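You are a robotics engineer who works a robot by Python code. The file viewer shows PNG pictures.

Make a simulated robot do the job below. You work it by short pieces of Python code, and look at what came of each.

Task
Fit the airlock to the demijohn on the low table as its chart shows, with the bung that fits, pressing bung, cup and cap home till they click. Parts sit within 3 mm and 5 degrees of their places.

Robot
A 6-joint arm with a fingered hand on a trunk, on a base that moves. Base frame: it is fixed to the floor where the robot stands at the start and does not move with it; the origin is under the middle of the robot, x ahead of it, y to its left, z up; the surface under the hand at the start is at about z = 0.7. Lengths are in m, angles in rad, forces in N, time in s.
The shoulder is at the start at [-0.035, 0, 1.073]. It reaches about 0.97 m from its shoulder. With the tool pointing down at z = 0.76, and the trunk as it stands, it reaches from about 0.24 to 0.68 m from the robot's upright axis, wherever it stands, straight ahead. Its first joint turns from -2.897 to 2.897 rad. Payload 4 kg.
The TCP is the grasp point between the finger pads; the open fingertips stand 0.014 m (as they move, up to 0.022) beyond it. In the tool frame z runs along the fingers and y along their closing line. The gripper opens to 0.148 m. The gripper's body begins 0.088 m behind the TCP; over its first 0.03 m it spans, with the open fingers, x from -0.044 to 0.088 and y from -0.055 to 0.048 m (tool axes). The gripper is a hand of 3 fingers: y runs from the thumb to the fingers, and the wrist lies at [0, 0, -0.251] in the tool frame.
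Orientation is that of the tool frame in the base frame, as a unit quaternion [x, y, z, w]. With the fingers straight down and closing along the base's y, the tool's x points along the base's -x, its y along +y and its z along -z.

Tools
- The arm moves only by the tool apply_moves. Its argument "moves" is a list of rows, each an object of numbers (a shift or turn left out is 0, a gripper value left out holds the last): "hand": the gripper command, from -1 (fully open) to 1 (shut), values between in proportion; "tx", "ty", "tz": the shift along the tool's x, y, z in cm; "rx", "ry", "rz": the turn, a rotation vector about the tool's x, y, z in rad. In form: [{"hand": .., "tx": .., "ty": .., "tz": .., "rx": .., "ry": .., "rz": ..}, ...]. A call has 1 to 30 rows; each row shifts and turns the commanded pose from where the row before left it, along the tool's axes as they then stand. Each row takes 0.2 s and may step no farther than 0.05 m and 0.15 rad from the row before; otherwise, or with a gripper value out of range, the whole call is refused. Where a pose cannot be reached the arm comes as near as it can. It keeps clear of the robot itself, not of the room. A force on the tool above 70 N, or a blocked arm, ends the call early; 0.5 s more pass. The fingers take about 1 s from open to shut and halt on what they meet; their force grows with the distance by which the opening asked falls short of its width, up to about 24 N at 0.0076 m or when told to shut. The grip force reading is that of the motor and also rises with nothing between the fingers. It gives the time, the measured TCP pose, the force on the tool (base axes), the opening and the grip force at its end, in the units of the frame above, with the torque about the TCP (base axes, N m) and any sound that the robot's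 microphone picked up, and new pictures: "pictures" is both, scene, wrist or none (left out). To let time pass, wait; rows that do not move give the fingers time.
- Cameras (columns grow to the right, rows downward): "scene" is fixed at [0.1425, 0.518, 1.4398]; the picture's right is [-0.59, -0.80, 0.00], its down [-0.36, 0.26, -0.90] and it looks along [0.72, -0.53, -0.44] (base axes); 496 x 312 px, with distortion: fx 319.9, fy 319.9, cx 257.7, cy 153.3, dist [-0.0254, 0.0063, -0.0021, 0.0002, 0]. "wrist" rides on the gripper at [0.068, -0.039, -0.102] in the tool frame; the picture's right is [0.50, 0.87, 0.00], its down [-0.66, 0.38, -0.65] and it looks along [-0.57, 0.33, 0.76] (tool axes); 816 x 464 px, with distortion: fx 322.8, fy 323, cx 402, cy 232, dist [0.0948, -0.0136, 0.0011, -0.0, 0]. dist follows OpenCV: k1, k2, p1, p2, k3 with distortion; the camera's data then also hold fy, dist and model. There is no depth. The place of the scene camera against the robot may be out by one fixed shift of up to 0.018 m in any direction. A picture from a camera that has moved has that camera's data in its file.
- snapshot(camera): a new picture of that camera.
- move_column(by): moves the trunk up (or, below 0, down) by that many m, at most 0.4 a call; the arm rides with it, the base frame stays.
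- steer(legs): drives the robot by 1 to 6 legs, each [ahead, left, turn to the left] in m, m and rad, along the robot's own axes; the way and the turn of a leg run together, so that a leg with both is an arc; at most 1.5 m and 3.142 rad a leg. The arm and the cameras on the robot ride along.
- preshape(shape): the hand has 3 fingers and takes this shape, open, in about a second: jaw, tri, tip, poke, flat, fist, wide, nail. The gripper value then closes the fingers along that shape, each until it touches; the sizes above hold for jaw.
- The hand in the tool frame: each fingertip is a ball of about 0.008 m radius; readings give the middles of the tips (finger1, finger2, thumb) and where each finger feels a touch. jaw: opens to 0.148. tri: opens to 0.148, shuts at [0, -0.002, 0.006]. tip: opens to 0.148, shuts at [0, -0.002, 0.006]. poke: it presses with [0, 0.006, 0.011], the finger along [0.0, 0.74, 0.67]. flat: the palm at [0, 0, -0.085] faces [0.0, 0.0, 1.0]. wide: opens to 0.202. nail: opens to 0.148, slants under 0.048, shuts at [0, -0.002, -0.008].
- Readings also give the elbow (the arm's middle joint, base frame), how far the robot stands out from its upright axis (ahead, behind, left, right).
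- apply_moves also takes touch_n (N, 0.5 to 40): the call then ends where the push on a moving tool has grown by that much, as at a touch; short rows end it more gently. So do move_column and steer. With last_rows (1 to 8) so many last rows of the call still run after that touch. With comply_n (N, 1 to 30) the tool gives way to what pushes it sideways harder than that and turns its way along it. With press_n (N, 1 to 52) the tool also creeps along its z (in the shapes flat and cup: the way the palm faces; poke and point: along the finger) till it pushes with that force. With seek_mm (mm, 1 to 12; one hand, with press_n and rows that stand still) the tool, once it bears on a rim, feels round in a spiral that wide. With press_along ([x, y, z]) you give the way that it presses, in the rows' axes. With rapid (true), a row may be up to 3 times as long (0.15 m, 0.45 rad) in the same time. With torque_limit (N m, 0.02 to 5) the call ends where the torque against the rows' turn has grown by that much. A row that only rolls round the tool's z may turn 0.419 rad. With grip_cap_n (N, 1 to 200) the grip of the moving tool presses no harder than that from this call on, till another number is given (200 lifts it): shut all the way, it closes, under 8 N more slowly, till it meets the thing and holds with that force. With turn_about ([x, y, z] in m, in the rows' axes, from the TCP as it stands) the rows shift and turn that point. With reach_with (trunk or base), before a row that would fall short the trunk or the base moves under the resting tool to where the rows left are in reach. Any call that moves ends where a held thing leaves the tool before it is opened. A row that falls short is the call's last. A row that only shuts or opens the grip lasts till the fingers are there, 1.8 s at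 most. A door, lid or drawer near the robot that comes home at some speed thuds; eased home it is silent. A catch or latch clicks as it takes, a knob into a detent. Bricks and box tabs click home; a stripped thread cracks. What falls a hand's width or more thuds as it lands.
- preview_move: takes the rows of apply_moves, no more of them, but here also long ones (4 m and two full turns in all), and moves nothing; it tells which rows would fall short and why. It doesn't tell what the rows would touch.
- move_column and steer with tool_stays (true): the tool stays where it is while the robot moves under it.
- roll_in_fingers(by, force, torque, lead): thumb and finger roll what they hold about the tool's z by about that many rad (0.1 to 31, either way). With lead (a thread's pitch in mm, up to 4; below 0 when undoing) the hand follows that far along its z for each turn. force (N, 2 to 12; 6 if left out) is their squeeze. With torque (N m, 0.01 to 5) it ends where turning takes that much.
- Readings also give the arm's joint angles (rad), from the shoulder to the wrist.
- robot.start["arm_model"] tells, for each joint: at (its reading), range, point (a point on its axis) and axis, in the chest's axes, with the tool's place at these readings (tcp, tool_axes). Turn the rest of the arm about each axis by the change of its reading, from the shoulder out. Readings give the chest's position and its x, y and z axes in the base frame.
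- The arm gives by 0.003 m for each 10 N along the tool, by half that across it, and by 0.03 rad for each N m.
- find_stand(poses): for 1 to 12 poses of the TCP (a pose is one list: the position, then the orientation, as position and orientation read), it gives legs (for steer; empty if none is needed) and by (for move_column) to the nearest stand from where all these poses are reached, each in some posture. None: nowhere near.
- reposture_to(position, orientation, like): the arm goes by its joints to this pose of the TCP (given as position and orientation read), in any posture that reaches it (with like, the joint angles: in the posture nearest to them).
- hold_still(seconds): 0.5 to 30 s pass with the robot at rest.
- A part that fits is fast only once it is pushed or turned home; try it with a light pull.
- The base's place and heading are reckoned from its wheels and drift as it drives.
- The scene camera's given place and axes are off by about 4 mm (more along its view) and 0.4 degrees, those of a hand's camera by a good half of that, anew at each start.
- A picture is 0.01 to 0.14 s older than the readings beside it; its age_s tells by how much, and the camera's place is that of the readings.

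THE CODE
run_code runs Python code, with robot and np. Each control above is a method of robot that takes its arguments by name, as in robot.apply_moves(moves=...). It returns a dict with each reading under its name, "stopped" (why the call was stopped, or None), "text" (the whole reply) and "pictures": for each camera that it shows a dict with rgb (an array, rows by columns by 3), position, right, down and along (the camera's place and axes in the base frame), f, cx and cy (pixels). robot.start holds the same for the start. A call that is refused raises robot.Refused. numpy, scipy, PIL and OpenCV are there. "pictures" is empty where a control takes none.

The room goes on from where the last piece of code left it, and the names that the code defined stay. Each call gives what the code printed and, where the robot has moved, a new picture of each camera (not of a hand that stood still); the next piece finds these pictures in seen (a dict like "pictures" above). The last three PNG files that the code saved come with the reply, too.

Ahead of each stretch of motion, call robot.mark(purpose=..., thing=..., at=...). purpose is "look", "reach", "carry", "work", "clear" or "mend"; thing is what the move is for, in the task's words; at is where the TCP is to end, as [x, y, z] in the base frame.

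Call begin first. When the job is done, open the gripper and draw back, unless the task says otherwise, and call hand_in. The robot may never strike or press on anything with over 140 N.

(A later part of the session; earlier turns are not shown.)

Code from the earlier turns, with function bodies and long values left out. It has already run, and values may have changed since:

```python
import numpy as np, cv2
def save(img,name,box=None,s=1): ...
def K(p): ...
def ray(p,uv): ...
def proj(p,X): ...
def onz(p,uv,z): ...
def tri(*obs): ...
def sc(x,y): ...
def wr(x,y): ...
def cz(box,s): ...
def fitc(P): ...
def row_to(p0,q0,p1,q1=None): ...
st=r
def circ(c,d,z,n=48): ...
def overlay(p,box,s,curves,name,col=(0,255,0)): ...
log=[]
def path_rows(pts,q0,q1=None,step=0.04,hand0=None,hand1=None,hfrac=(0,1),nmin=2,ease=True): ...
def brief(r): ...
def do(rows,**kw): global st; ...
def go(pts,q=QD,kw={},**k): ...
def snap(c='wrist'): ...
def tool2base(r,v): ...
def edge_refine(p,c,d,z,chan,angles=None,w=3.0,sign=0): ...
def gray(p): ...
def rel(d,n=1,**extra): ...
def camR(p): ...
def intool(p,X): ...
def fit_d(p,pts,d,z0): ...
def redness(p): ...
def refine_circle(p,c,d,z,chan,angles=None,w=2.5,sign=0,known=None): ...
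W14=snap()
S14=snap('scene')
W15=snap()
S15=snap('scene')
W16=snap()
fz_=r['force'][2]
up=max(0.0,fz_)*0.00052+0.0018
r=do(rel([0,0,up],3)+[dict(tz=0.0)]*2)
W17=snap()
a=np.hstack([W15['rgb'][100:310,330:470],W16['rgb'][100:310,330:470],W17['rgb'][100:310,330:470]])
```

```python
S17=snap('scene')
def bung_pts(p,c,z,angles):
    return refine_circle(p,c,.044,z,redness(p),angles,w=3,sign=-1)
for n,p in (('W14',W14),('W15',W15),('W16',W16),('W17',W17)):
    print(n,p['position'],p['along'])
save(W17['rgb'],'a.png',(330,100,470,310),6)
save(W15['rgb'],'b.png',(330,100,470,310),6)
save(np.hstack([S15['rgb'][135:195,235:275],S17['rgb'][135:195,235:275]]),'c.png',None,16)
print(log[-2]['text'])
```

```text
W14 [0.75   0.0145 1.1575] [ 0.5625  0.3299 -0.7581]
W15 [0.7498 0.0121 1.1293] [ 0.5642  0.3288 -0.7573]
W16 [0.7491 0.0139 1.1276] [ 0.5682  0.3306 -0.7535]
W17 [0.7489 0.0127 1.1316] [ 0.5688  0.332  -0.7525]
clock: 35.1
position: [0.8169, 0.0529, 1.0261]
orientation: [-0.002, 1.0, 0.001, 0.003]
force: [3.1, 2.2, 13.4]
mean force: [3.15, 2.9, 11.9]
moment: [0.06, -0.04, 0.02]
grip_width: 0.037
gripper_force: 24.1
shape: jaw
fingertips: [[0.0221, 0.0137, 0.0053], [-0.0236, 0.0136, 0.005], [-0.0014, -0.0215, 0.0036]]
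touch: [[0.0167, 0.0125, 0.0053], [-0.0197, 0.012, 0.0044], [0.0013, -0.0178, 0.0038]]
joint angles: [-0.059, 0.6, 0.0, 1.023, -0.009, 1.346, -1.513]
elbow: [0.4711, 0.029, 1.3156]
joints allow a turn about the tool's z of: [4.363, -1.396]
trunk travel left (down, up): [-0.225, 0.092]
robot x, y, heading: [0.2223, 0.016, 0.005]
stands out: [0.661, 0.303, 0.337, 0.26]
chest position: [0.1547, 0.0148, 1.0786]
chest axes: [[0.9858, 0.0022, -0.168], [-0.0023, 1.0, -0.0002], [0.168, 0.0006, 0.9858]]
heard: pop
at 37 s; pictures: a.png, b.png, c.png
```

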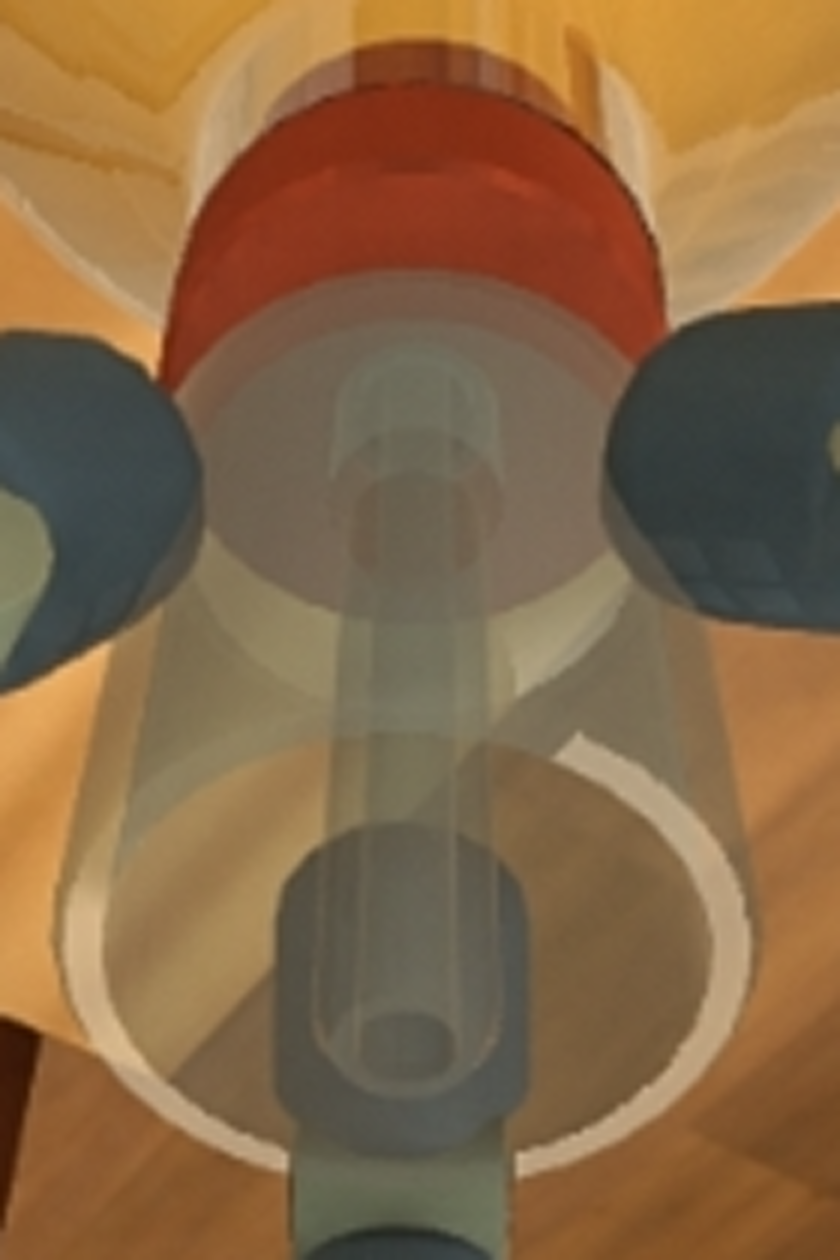

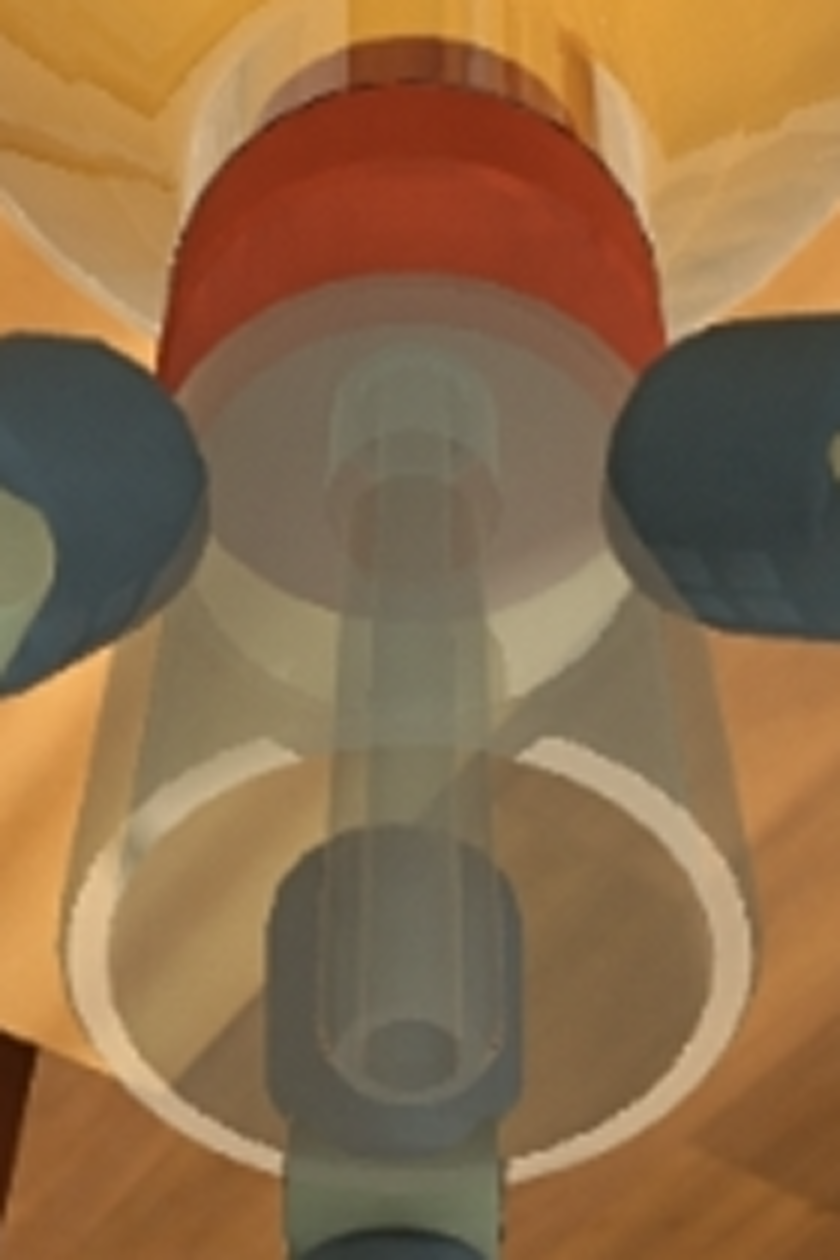

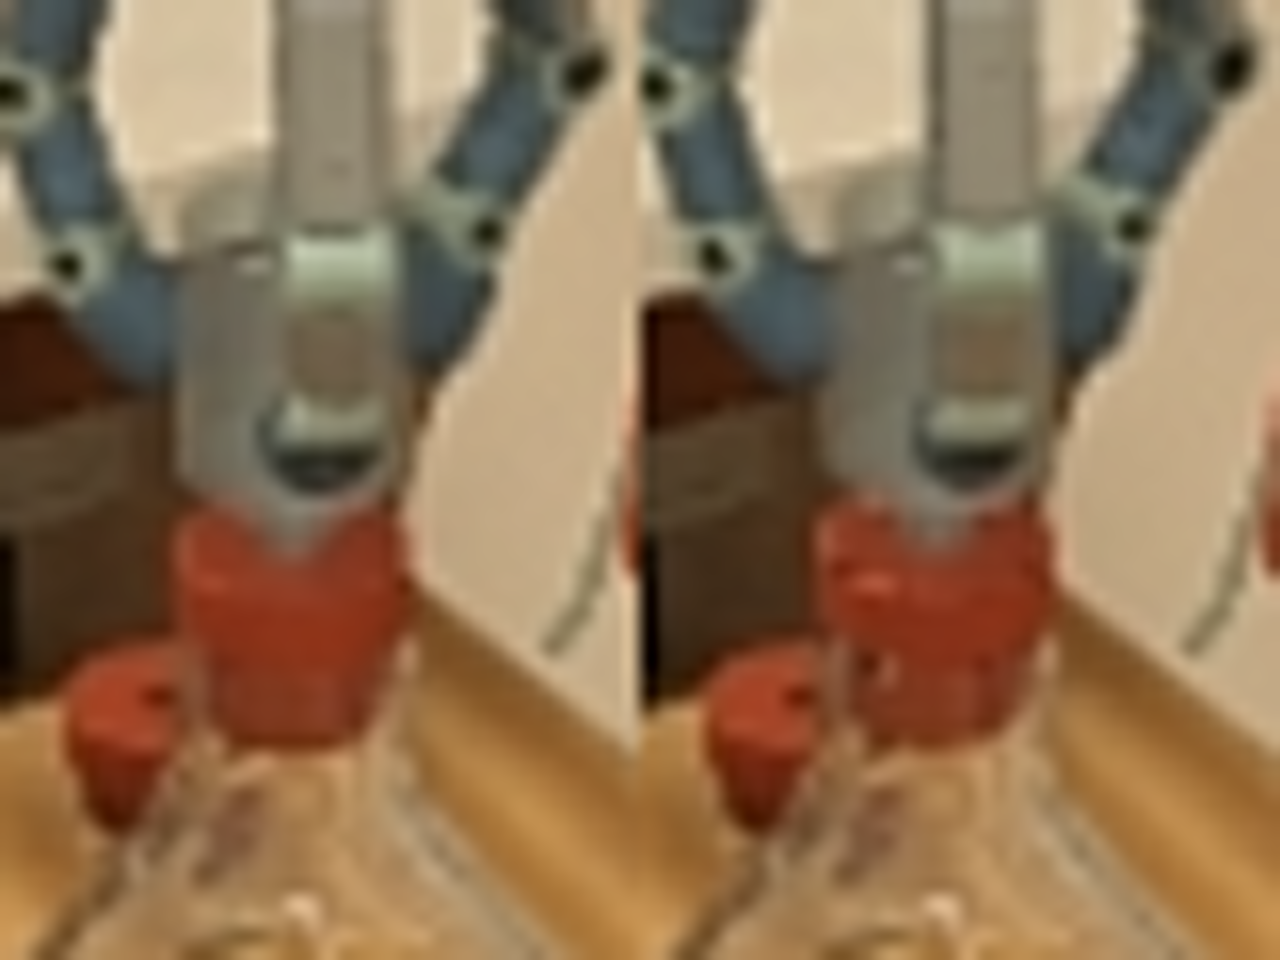

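```python
robot.mark(purpose="mend",thing="bung",at=[0.8185,0.054,1.025])
r=do(rel([0.0011,0.0013,-0.004],2)+[dict(tz=0.0)]*3)
W18=snap();S18=snap('scene')
save(np.hstack([W15['rgb'][100:310,330:470],W17['rgb'][100:310,330:470],W18['rgb'][100:310,330:470]]),'a.png',None,4)
save(np.hstack([S15['rgb'][135:195,235:275],S18['rgb'][135:195,235:275]]),'c.png',None,16)
```

```text
clock: 38.1
position: [0.8185, 0.0527, 1.029]
orientation: [-0.002, 1.0, 0.001, 0.003]
force: [-0.4, 0.1, 6.5]
mean force: [0.13, 0.0, 5.36]
moment: [-0.03, 0.02, 0.0]
grip_width: 0.0369
gripper_force: 24.3
fingertips: [[0.0222, 0.013, 0.0046], [-0.0233, 0.0139, 0.0046], [-0.0004, -0.0231, 0.0051]]
touch: [[0.0173, 0.0111, 0.0048], [-0.0197, 0.0112, 0.0046], [0.0009, -0.0182, 0.0053]]
joint angles: [-0.061, 0.599, 0.0, 1.021, -0.009, 1.347, -1.511]
joints allow a turn about the tool's z of: [4.363, -1.396]
trunk travel left (down, up): [-0.225, 0.092]
chest position: [0.1555, 0.0149, 1.0764]
at 38 s; pictures: scene, wrist, a.png, c.png
```

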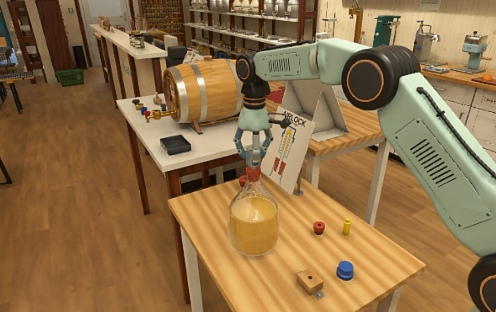

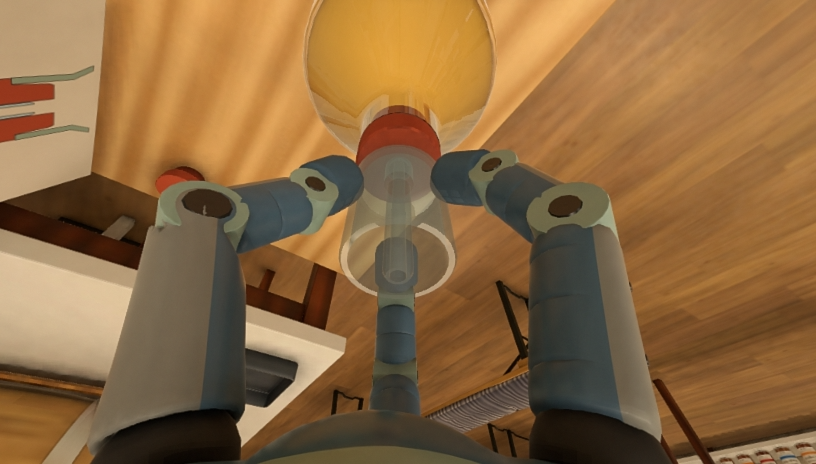

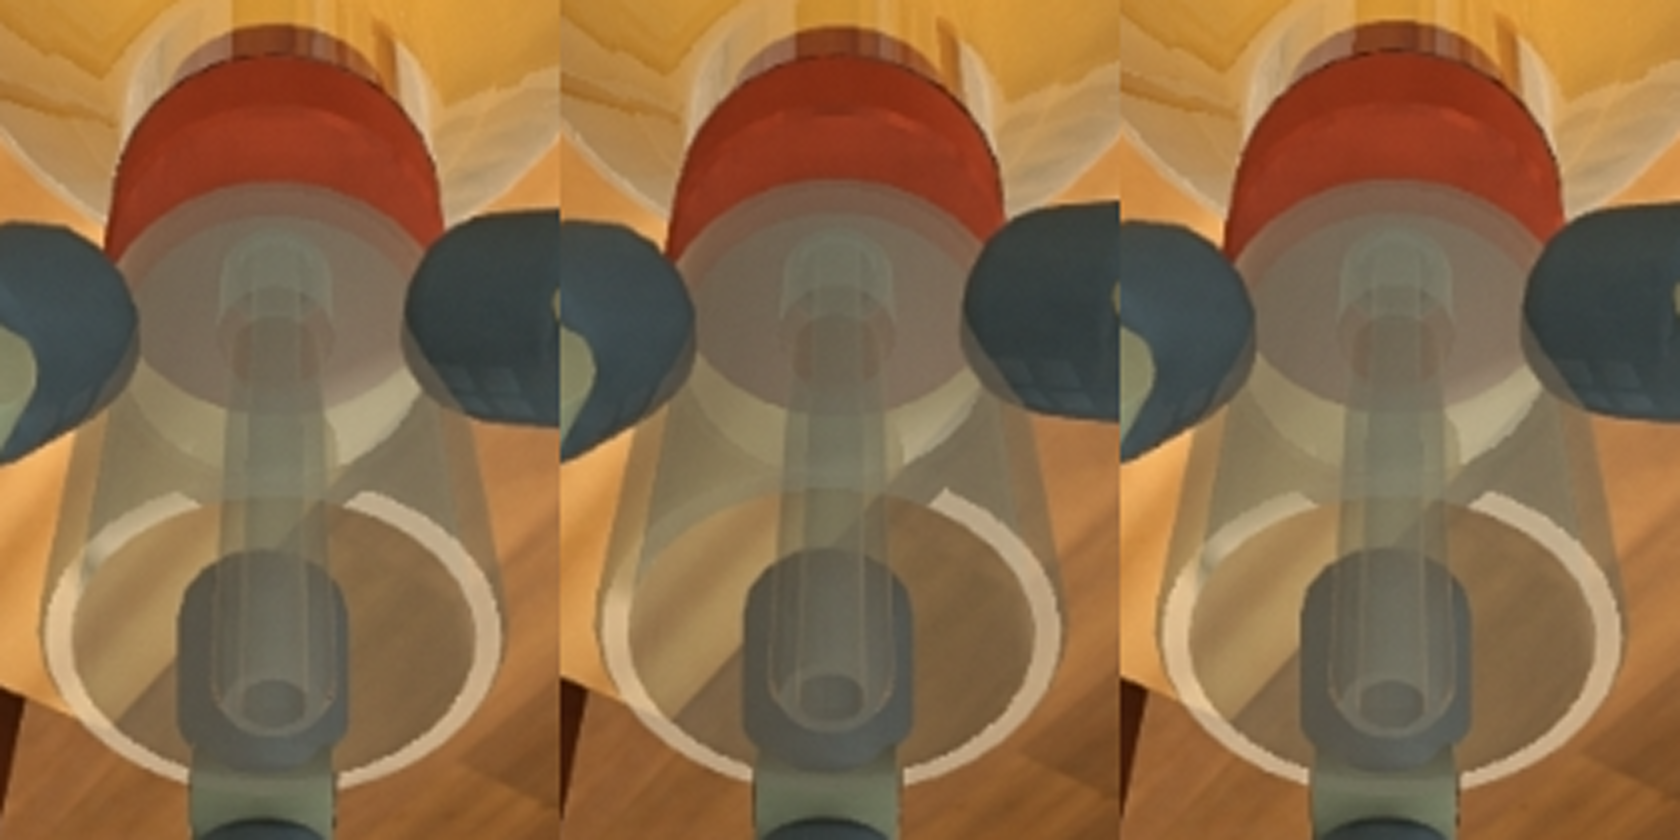

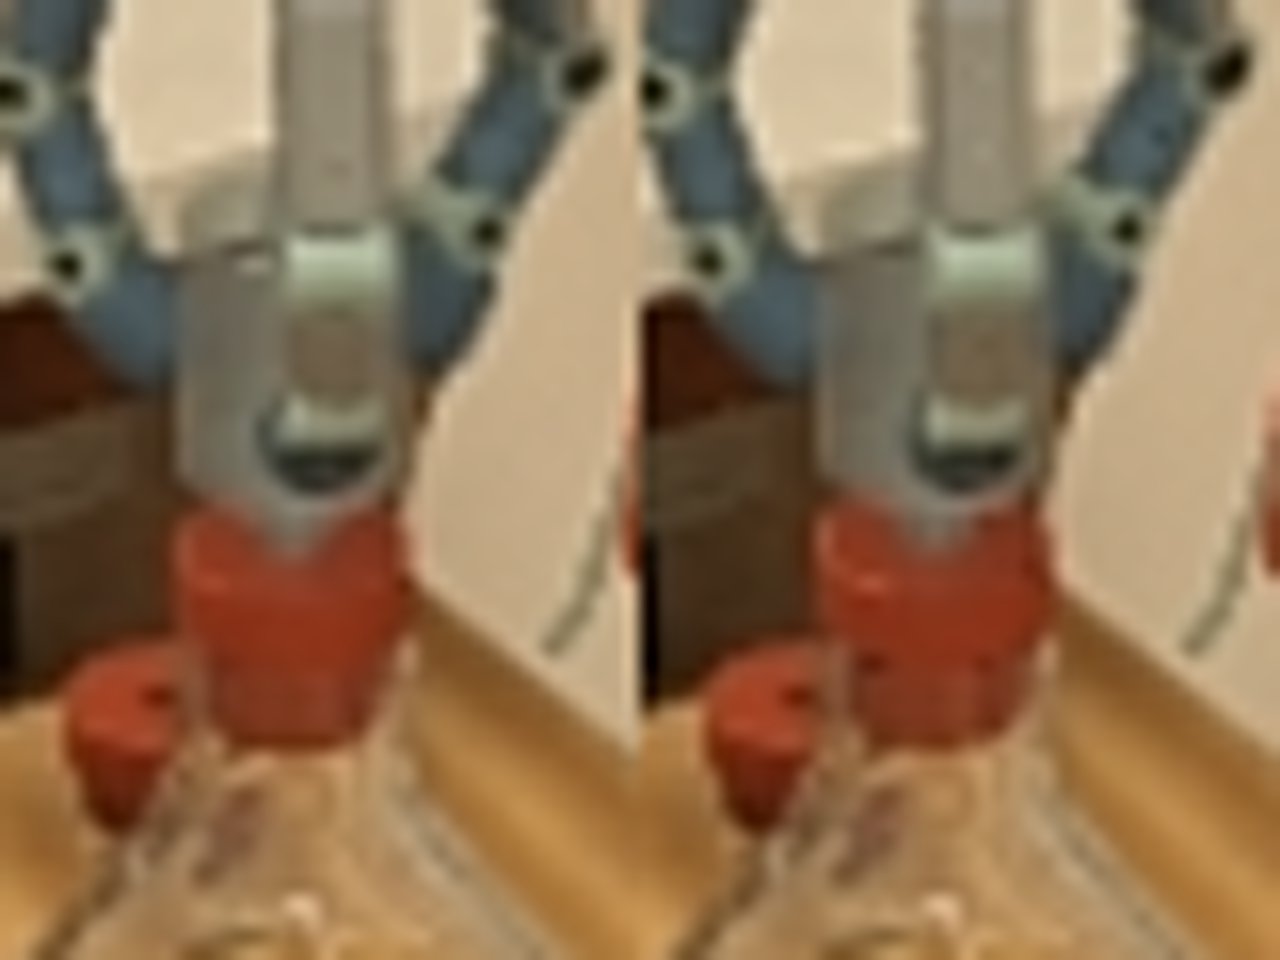

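```python
r=do([dict(tz=0.0)]*6,press_n=18)
W19=snap();S19=snap('scene')
save(np.hstack([W15['rgb'][100:310,330:470],W18['rgb'][100:310,330:470],W19['rgb'][100:310,330:470]]),'a.png',None,4)
save(np.hstack([S15['rgb'][135:195,235:275],S19['rgb'][135:195,235:275]]),'c.png',None,16)
```

```text
clock: 39.6
position: [0.8187, 0.0536, 1.0246]
orientation: [0.001, 1.0, -0.001, 0.003]
force: [0.2, 1.2, 17.8]
mean force: [1.21, -0.06, 14.54]
moment: [0.02, -0.03, 0.04]
grip_width: 0.0379
gripper_force: 23.7
fingertips: [[0.0222, 0.013, 0.0046], [-0.0233, 0.0139, 0.0046], [-0.0003, -0.0223, 0.0038]]
touch: [[0.017, 0.0118, 0.0057], [-0.0198, 0.0108, 0.0043], [0.0007, -0.0182, 0.0036]]
joint angles: [-0.061, 0.604, 0.0, 1.018, -0.01, 1.347, -1.503]
joints allow a turn about the tool's z of: [4.363, -1.396]
trunk travel left (down, up): [-0.225, 0.092]
chest position: [0.1534, 0.0148, 1.0775]
at 40 s; pictures: scene, wrist, a.png, c.png
```

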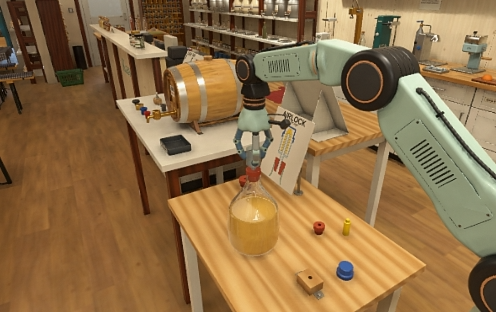

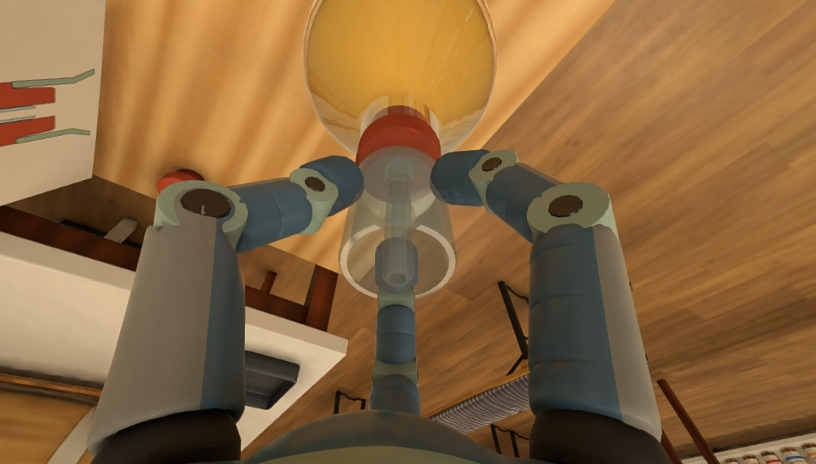

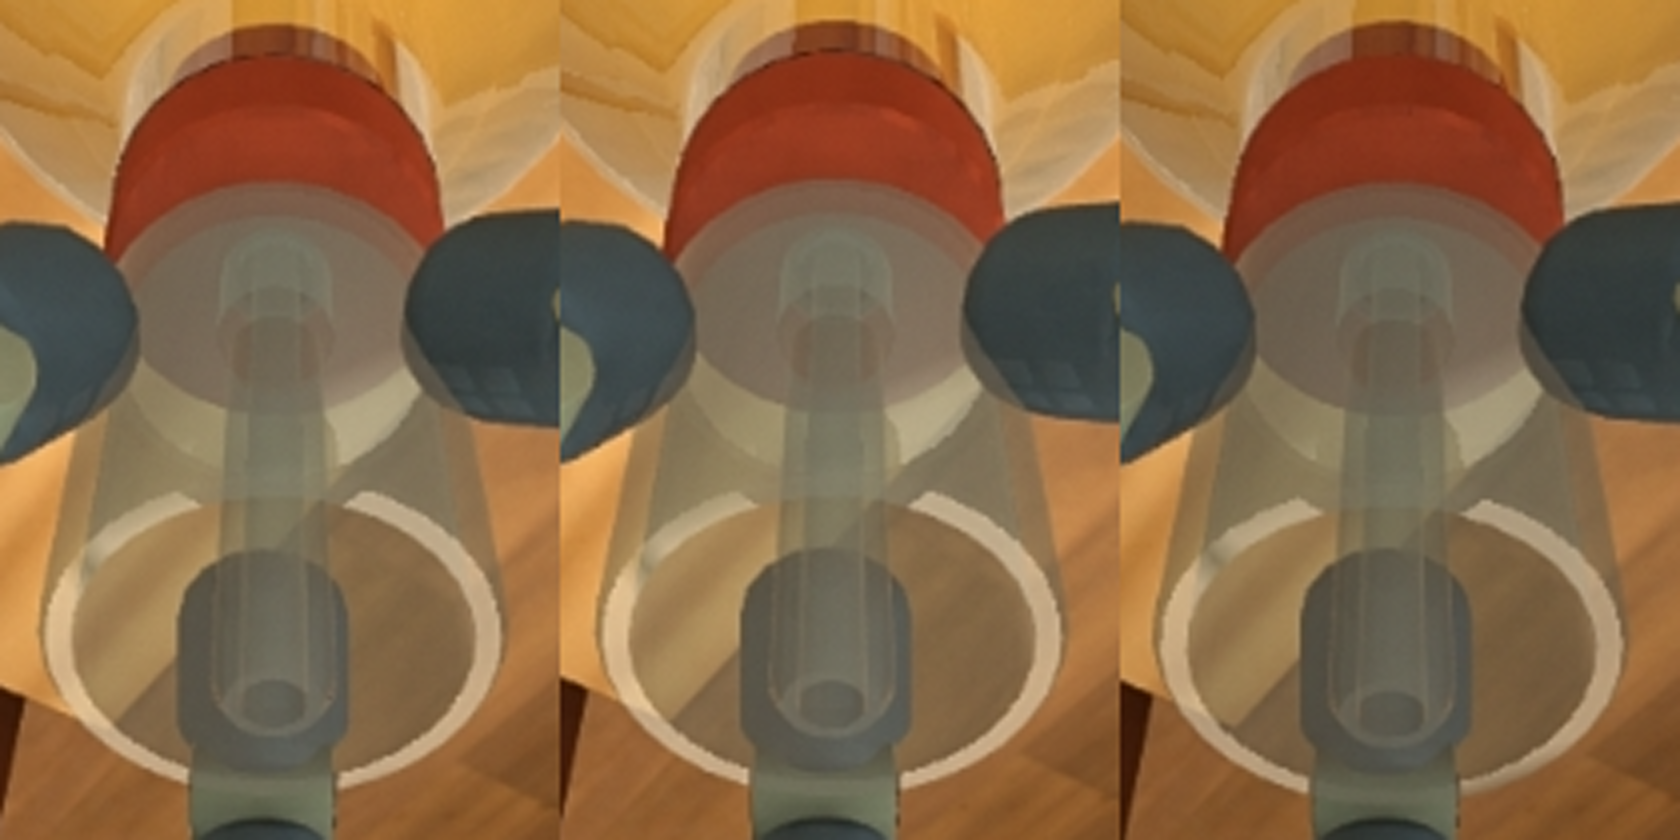

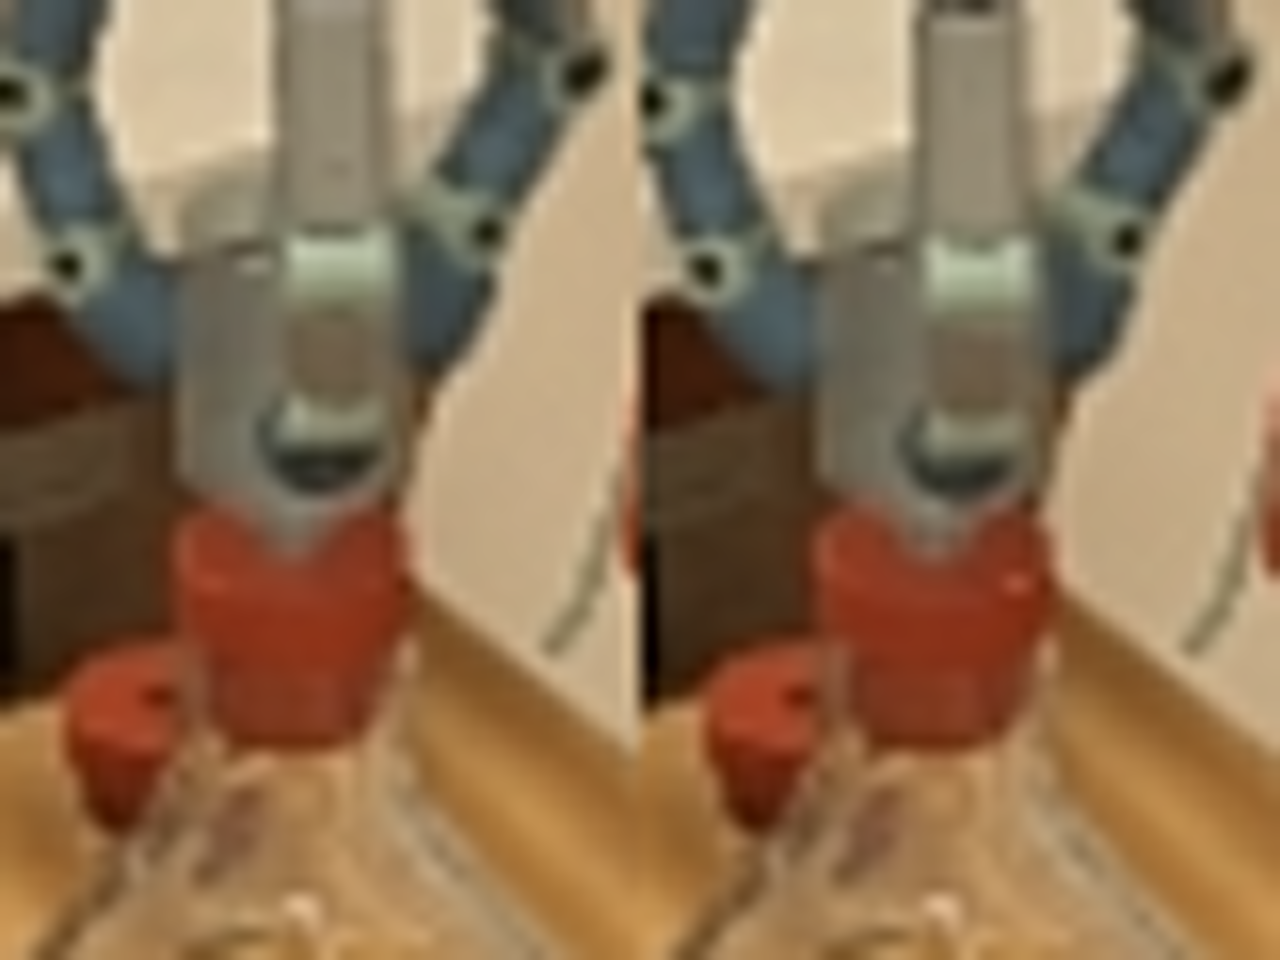

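```python
r=do([dict(tz=0.0)]*6,press_n=24)
W20=snap();S20=snap('scene')
save(np.hstack([W15['rgb'][100:310,330:470],W19['rgb'][100:310,330:470],W20['rgb'][100:310,330:470]]),'a.png',None,4)
```

```text
clock: 41.0
position: [0.8185, 0.0537, 1.0242]
orientation: [0.002, 1.0, 0.0, 0.003]
force: [2.0, 0.5, 22.7]
mean force: [1.42, 0.53, 22.78]
moment: [0.01, -0.01, 0.04]
grip_width: 0.0384
gripper_force: 23.9
fingertips: [[0.0221, 0.0115, 0.0048], [-0.0233, 0.0139, 0.0046], [-0.0003, -0.0223, 0.0038]]
touch: [[0.0172, 0.0103, 0.0045], [-0.02, 0.0108, 0.0046], [0.0008, -0.0178, 0.0043]]
joint angles: [-0.063, 0.602, 0.0, 1.023, -0.01, 1.34, -1.503]
joints allow a turn about the tool's z of: [4.363, -1.396]
trunk travel left (down, up): [-0.225, 0.092]
chest position: [0.153, 0.0147, 1.0775]
at 41 s; pictures: scene, wrist, a.png
```

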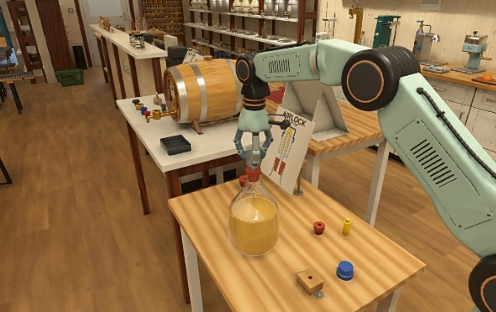

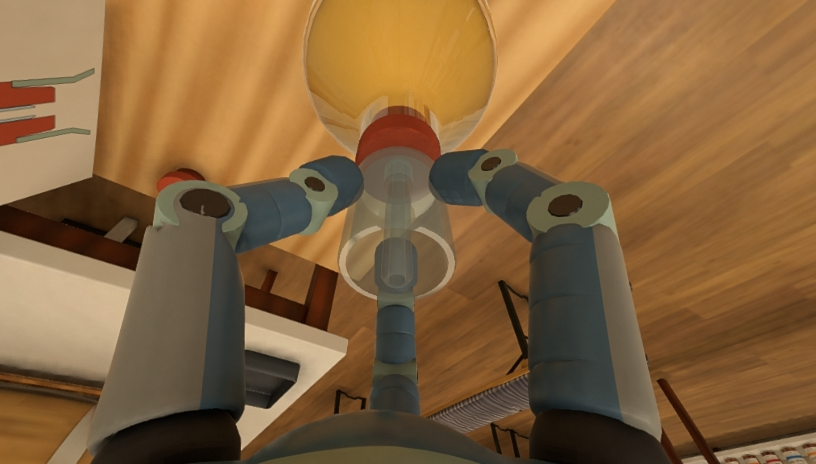

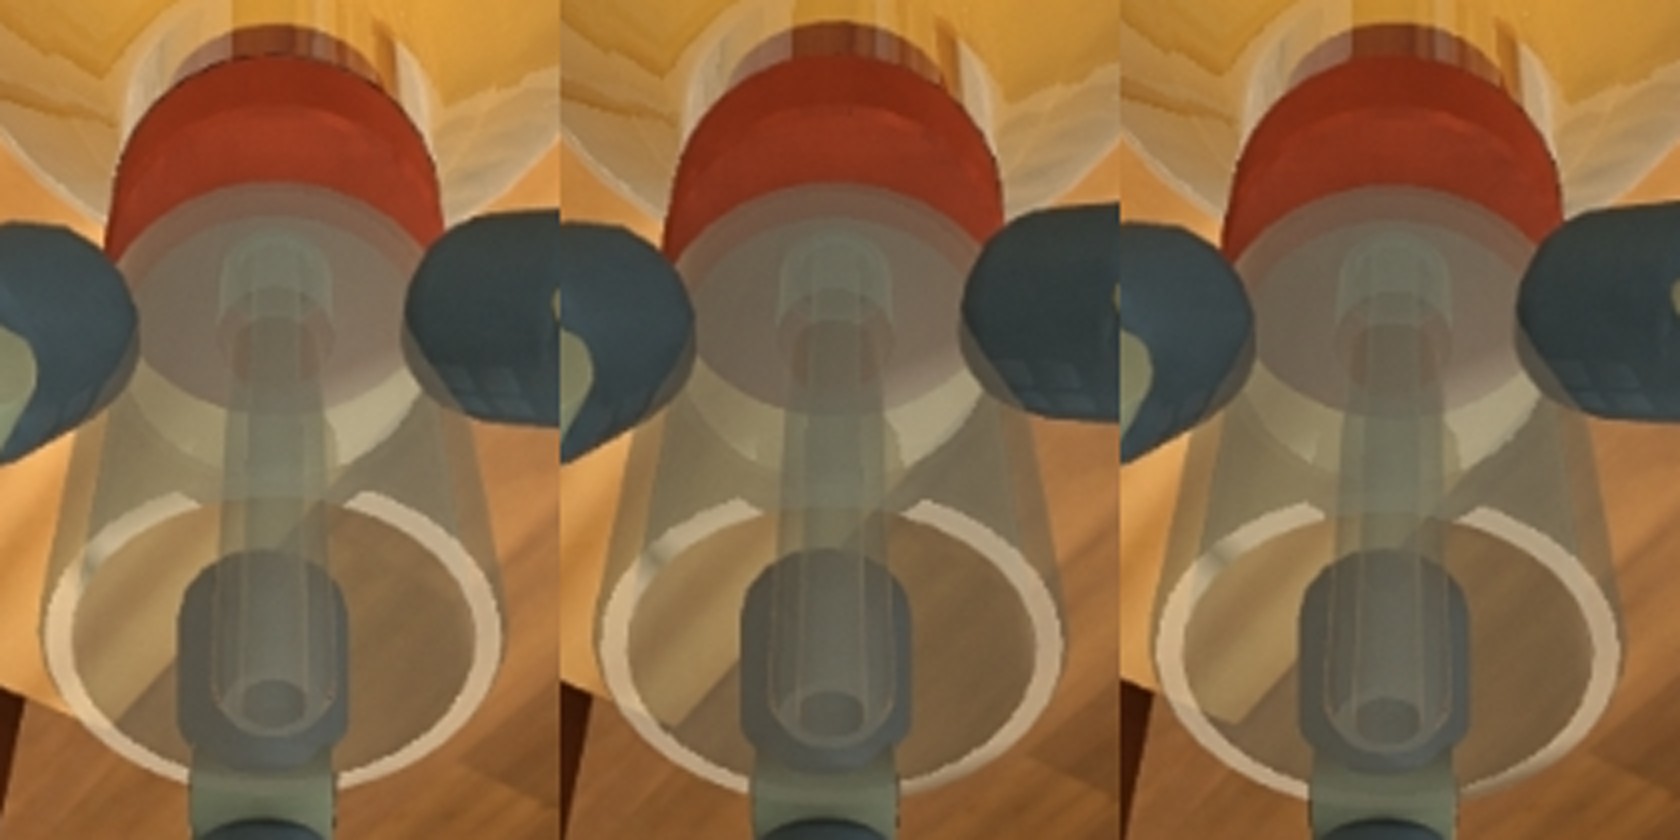

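```python
r=do(rel([0,0,0.0135],3)+[dict(tz=0.0)]*2)
r=do(rel([0,0,0.008],5),touch_n=4)
W21=snap();S21=snap('scene')
save(np.hstack([W15['rgb'][100:310,330:470],W20['rgb'][100:310,330:470],W21['rgb'][100:310,330:470]]),'a.png',None,4)
save(np.hstack([S15['rgb'][135:195,235:275],S21['rgb'][135:195,235:275]]),'c.png',None,16)
```

```text
clock: 42.1
position: [0.8179, 0.0534, 1.0273]
orientation: [0.002, 1.0, 0.001, 0.0]
force: [1.0, 1.8, 0.4]
mean force: [1.7, 0.99, 0.65]
moment: [0.05, -0.08, 0.05]
grip_width: 0.0378
gripper_force: 24.3
fingertips: [[0.0221, 0.0115, 0.0048], [-0.0233, 0.0139, 0.0046], [0.0002, -0.0228, 0.0057]]
touch: [[0.0174, 0.0106, 0.0051], [-0.0207, 0.0118, 0.0045], [0.0008, -0.0195, 0.0035]]
joint angles: [-0.061, 0.602, 0.0, 1.016, -0.009, 1.354, -1.504]
joints allow a turn about the tool's z of: [4.363, -1.396]
trunk travel left (down, up): [-0.225, 0.092]
chest position: [0.1553, 0.0151, 1.0772]
clock: 43.4
position: [0.8185, 0.0533, 1.0355]
orientation: [0.002, 1.0, 0.0, -0.001]
force: [-0.2, 0.5, -0.7]
moment: [-0.01, 0.01, 0.01]
grip_width: 0.0378
gripper_force: 23.7
fingertips: [[0.0221, 0.0115, 0.0048], [-0.023, 0.0134, 0.0053], [0.0002, -0.0228, 0.0057]]
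touch: [[0.0173, 0.0096, 0.005], [-0.0203, 0.0116, 0.005], [0.0008, -0.0188, 0.0052]]
joint angles: [-0.063, 0.604, 0.0, 0.99, -0.01, 1.381, -1.501]
joints allow a turn about the tool's z of: [4.363, -1.396]
trunk travel left (down, up): [-0.225, 0.092]
chest position: [0.1553, 0.0149, 1.0772]
at 43 s; pictures: scene, wrist, a.png, c.png
```

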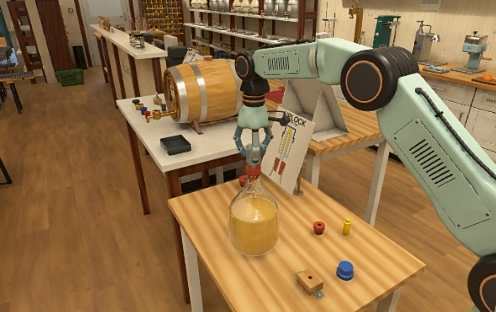

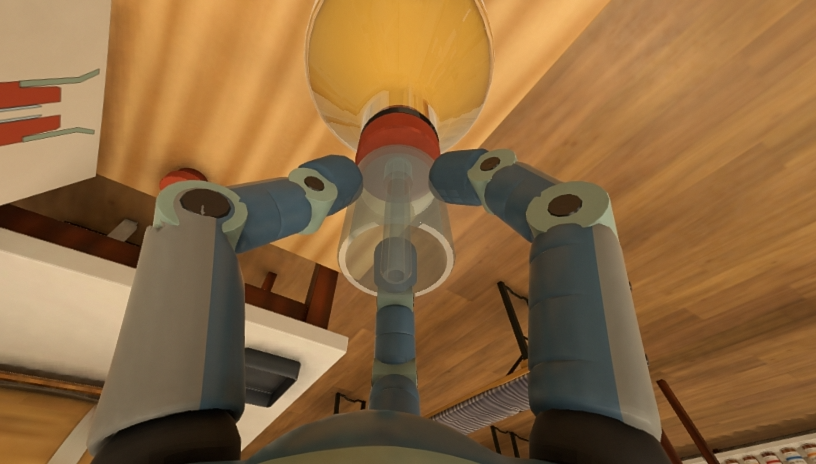

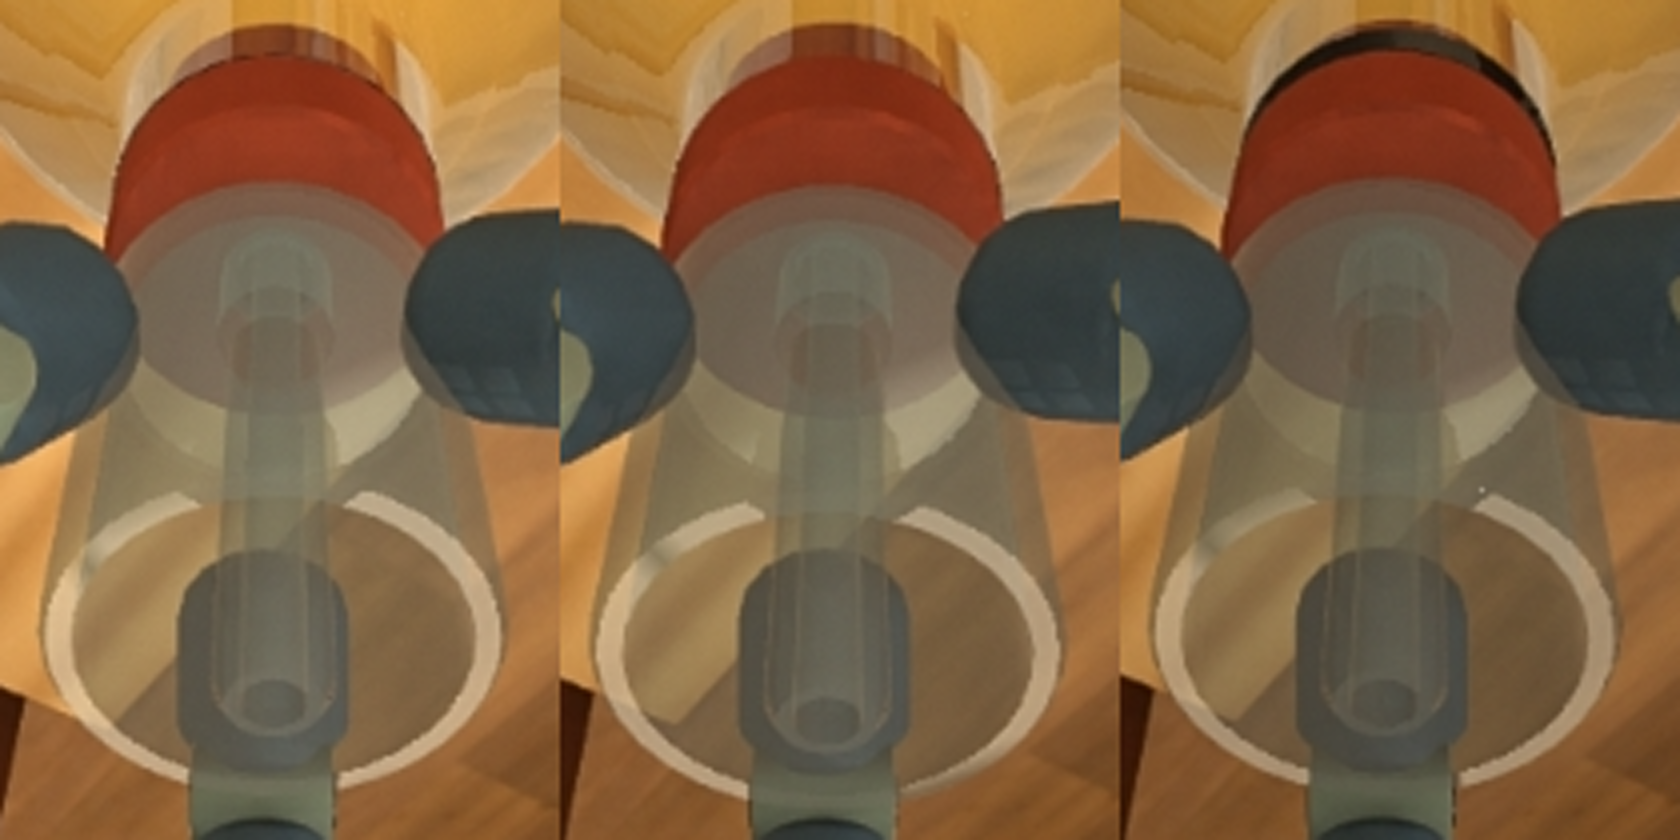

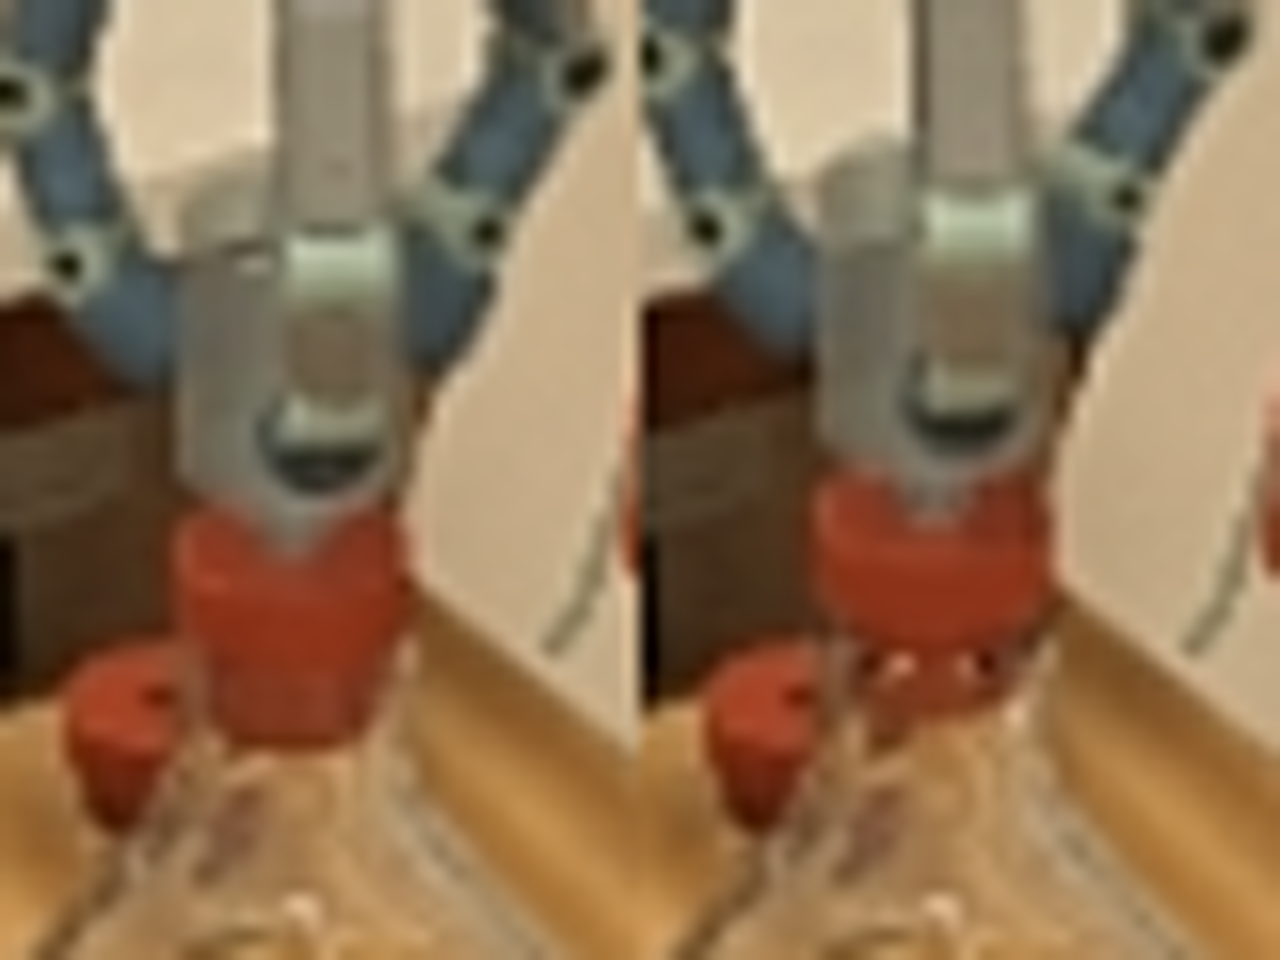

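```python
r=do(rel([0.0006,0.0003,-0.011],4)+[dict(tz=0.0)]*4)
```

```text
clock: 45.0
position: [0.8179, 0.0536, 1.0278]
orientation: [0.002, 1.0, 0.0, 0.0]
force: [-0.2, 0.2, 4.8]
mean force: [0.24, 0.6, 4.99]
moment: [0.01, -0.02, -0.01]
grip_width: 0.0378
gripper_force: 24.5
fingertips: [[0.0221, 0.0115, 0.0048], [-0.023, 0.0134, 0.0053], [0.0002, -0.0228, 0.0057]]
touch: [[0.0168, 0.0092, 0.0052], [-0.0203, 0.0117, 0.0052], [0.0011, -0.0192, 0.0048]]
joint angles: [-0.063, 0.606, 0.0, 1.007, -0.01, 1.36, -1.501]
joints allow a turn about the tool's z of: [4.363, -1.396]
trunk travel left (down, up): [-0.225, 0.092]
chest position: [0.1549, 0.015, 1.0772]
at 45 s; pictures: scene, wrist
```

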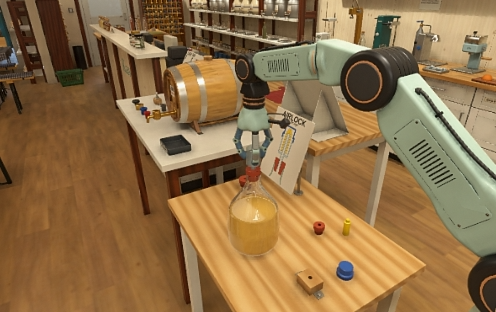

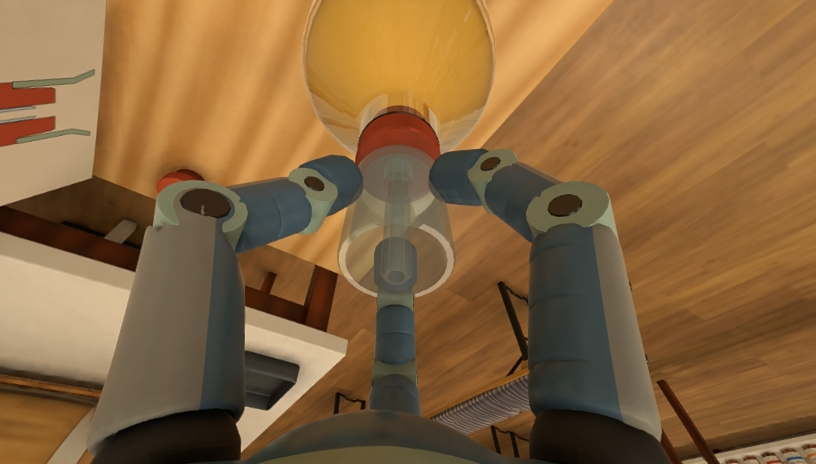

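```python
def heard(r):
    h=[l for l in r['text'].split('\n') if l.startswith('heard')]; return h[0] if h else ''
def mf(r): return np.array(r.get('mean force',r['force']))
def quiet(rows,**kw):
    global st
    r=robot.apply_moves(moves=rows,**kw);st=r;log.append(r)
    print(r['clock'],r['position'],'F',mf(r),'M',r['moment'],r['grip_width'],heard(r),r['stopped'] or '');return r
def lat(r,gain=0.00025,dead=0.5):
    F=mf(r)[:2];n=np.linalg.norm(F)
    return np.zeros(2) if n<dead else F*gain
def press_to_click(step=0.0035,fmax=24):
    for i in range(8):
        d=lat(st)
        r=quiet(rel([d[0],d[1],-step],1)+[dict(tz=0.0)]*3)
        if heard(r) or mf(r)[2]>fmax or r['stopped']: break
    return r
r=press_to_click()
```

```text
45.9 [0.8192, 0.0543, 1.027] F [-0.2  -0.58 10.77] M [-0.04, -0.04, 0.01] 0.0379  
46.8 [0.8178, 0.0542, 1.0253] F [ 0.09 -0.22 15.6 ] M [0.0, -0.02, -0.02] 0.0379  
47.7 [0.8179, 0.0542, 1.0253] F [ 0.82 -0.14 23.26] M [-0.05, 0.02, 0.03] 0.0383  
48.6 [0.8179, 0.0545, 1.0248] F [ 0.36 -1.59 29.15] M [-0.05, -0.01, 0.04] 0.0391
at 49 s; pictures: scene, wrist
```

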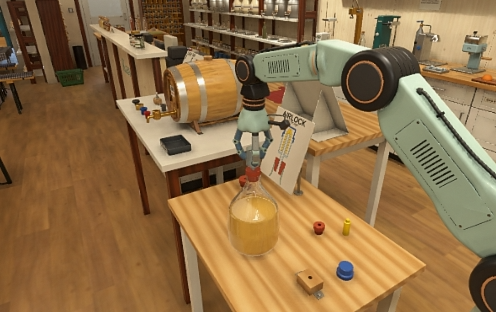

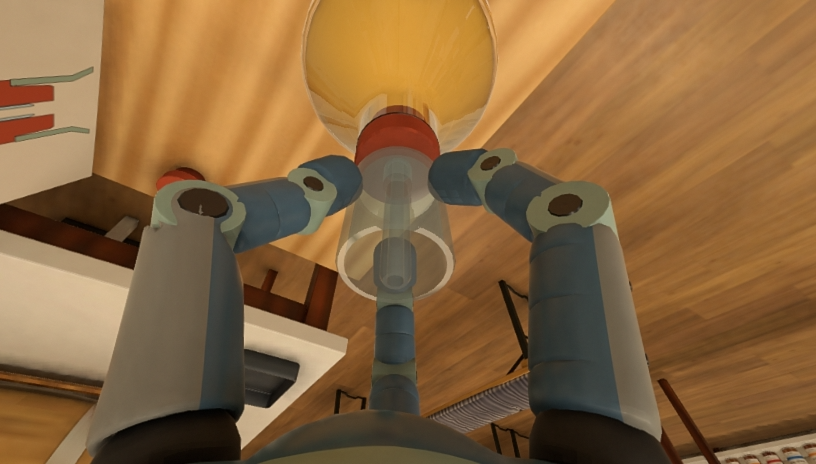

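```python
W22=snap();S22=snap('scene')
b=(350,95,450,175)
def crop(p,b): return p['rgb'][b[1]:b[3],b[0]:b[2]]
save(np.vstack([np.hstack([crop(W15,b),crop(W20,b)]),np.hstack([crop(W18,b),crop(W22,b)])]),'a.png',None,8)
save(np.hstack([S15['rgb'][135:195,235:275],S22['rgb'][135:195,235:275]]),'c.png',None,16)
print(st['text'])
```

```text
clock: 48.6
position: [0.8179, 0.0545, 1.0248]
orientation: [0.002, 1.0, 0.0, 0.005]
force: [-0.4, -0.8, 29.8]
mean force: [0.36, -1.59, 29.15]
moment: [-0.05, -0.01, 0.04]
grip_width: 0.0391
gripper_force: 24.0
shape: jaw
fingertips: [[0.0225, 0.0123, 0.0037], [-0.023, 0.0134, 0.0053], [0.0003, -0.0227, 0.0045]]
touch: [[0.0171, 0.0092, 0.0038], [-0.0197, 0.0098, 0.0046], [0.0008, -0.0195, 0.0036]]
joint angles: [-0.065, 0.606, 0.0, 1.019, -0.012, 1.34, -1.499]
elbow: [0.4734, 0.032, 1.3107]
joints allow a turn about the tool's z of: [4.363, -1.396]
trunk travel left (down, up): [-0.225, 0.092]
robot x, y, heading: [0.2223, 0.016, 0.005]
stands out: [0.662, 0.304, 0.336, 0.26]
chest position: [0.1535, 0.0146, 1.078]
chest axes: [[0.986, 0.0023, -0.1667], [-0.0023, 1.0, 0.0002], [0.1667, 0.0001, 0.986]]
at 49 s; pictures: a.png, c.png
```

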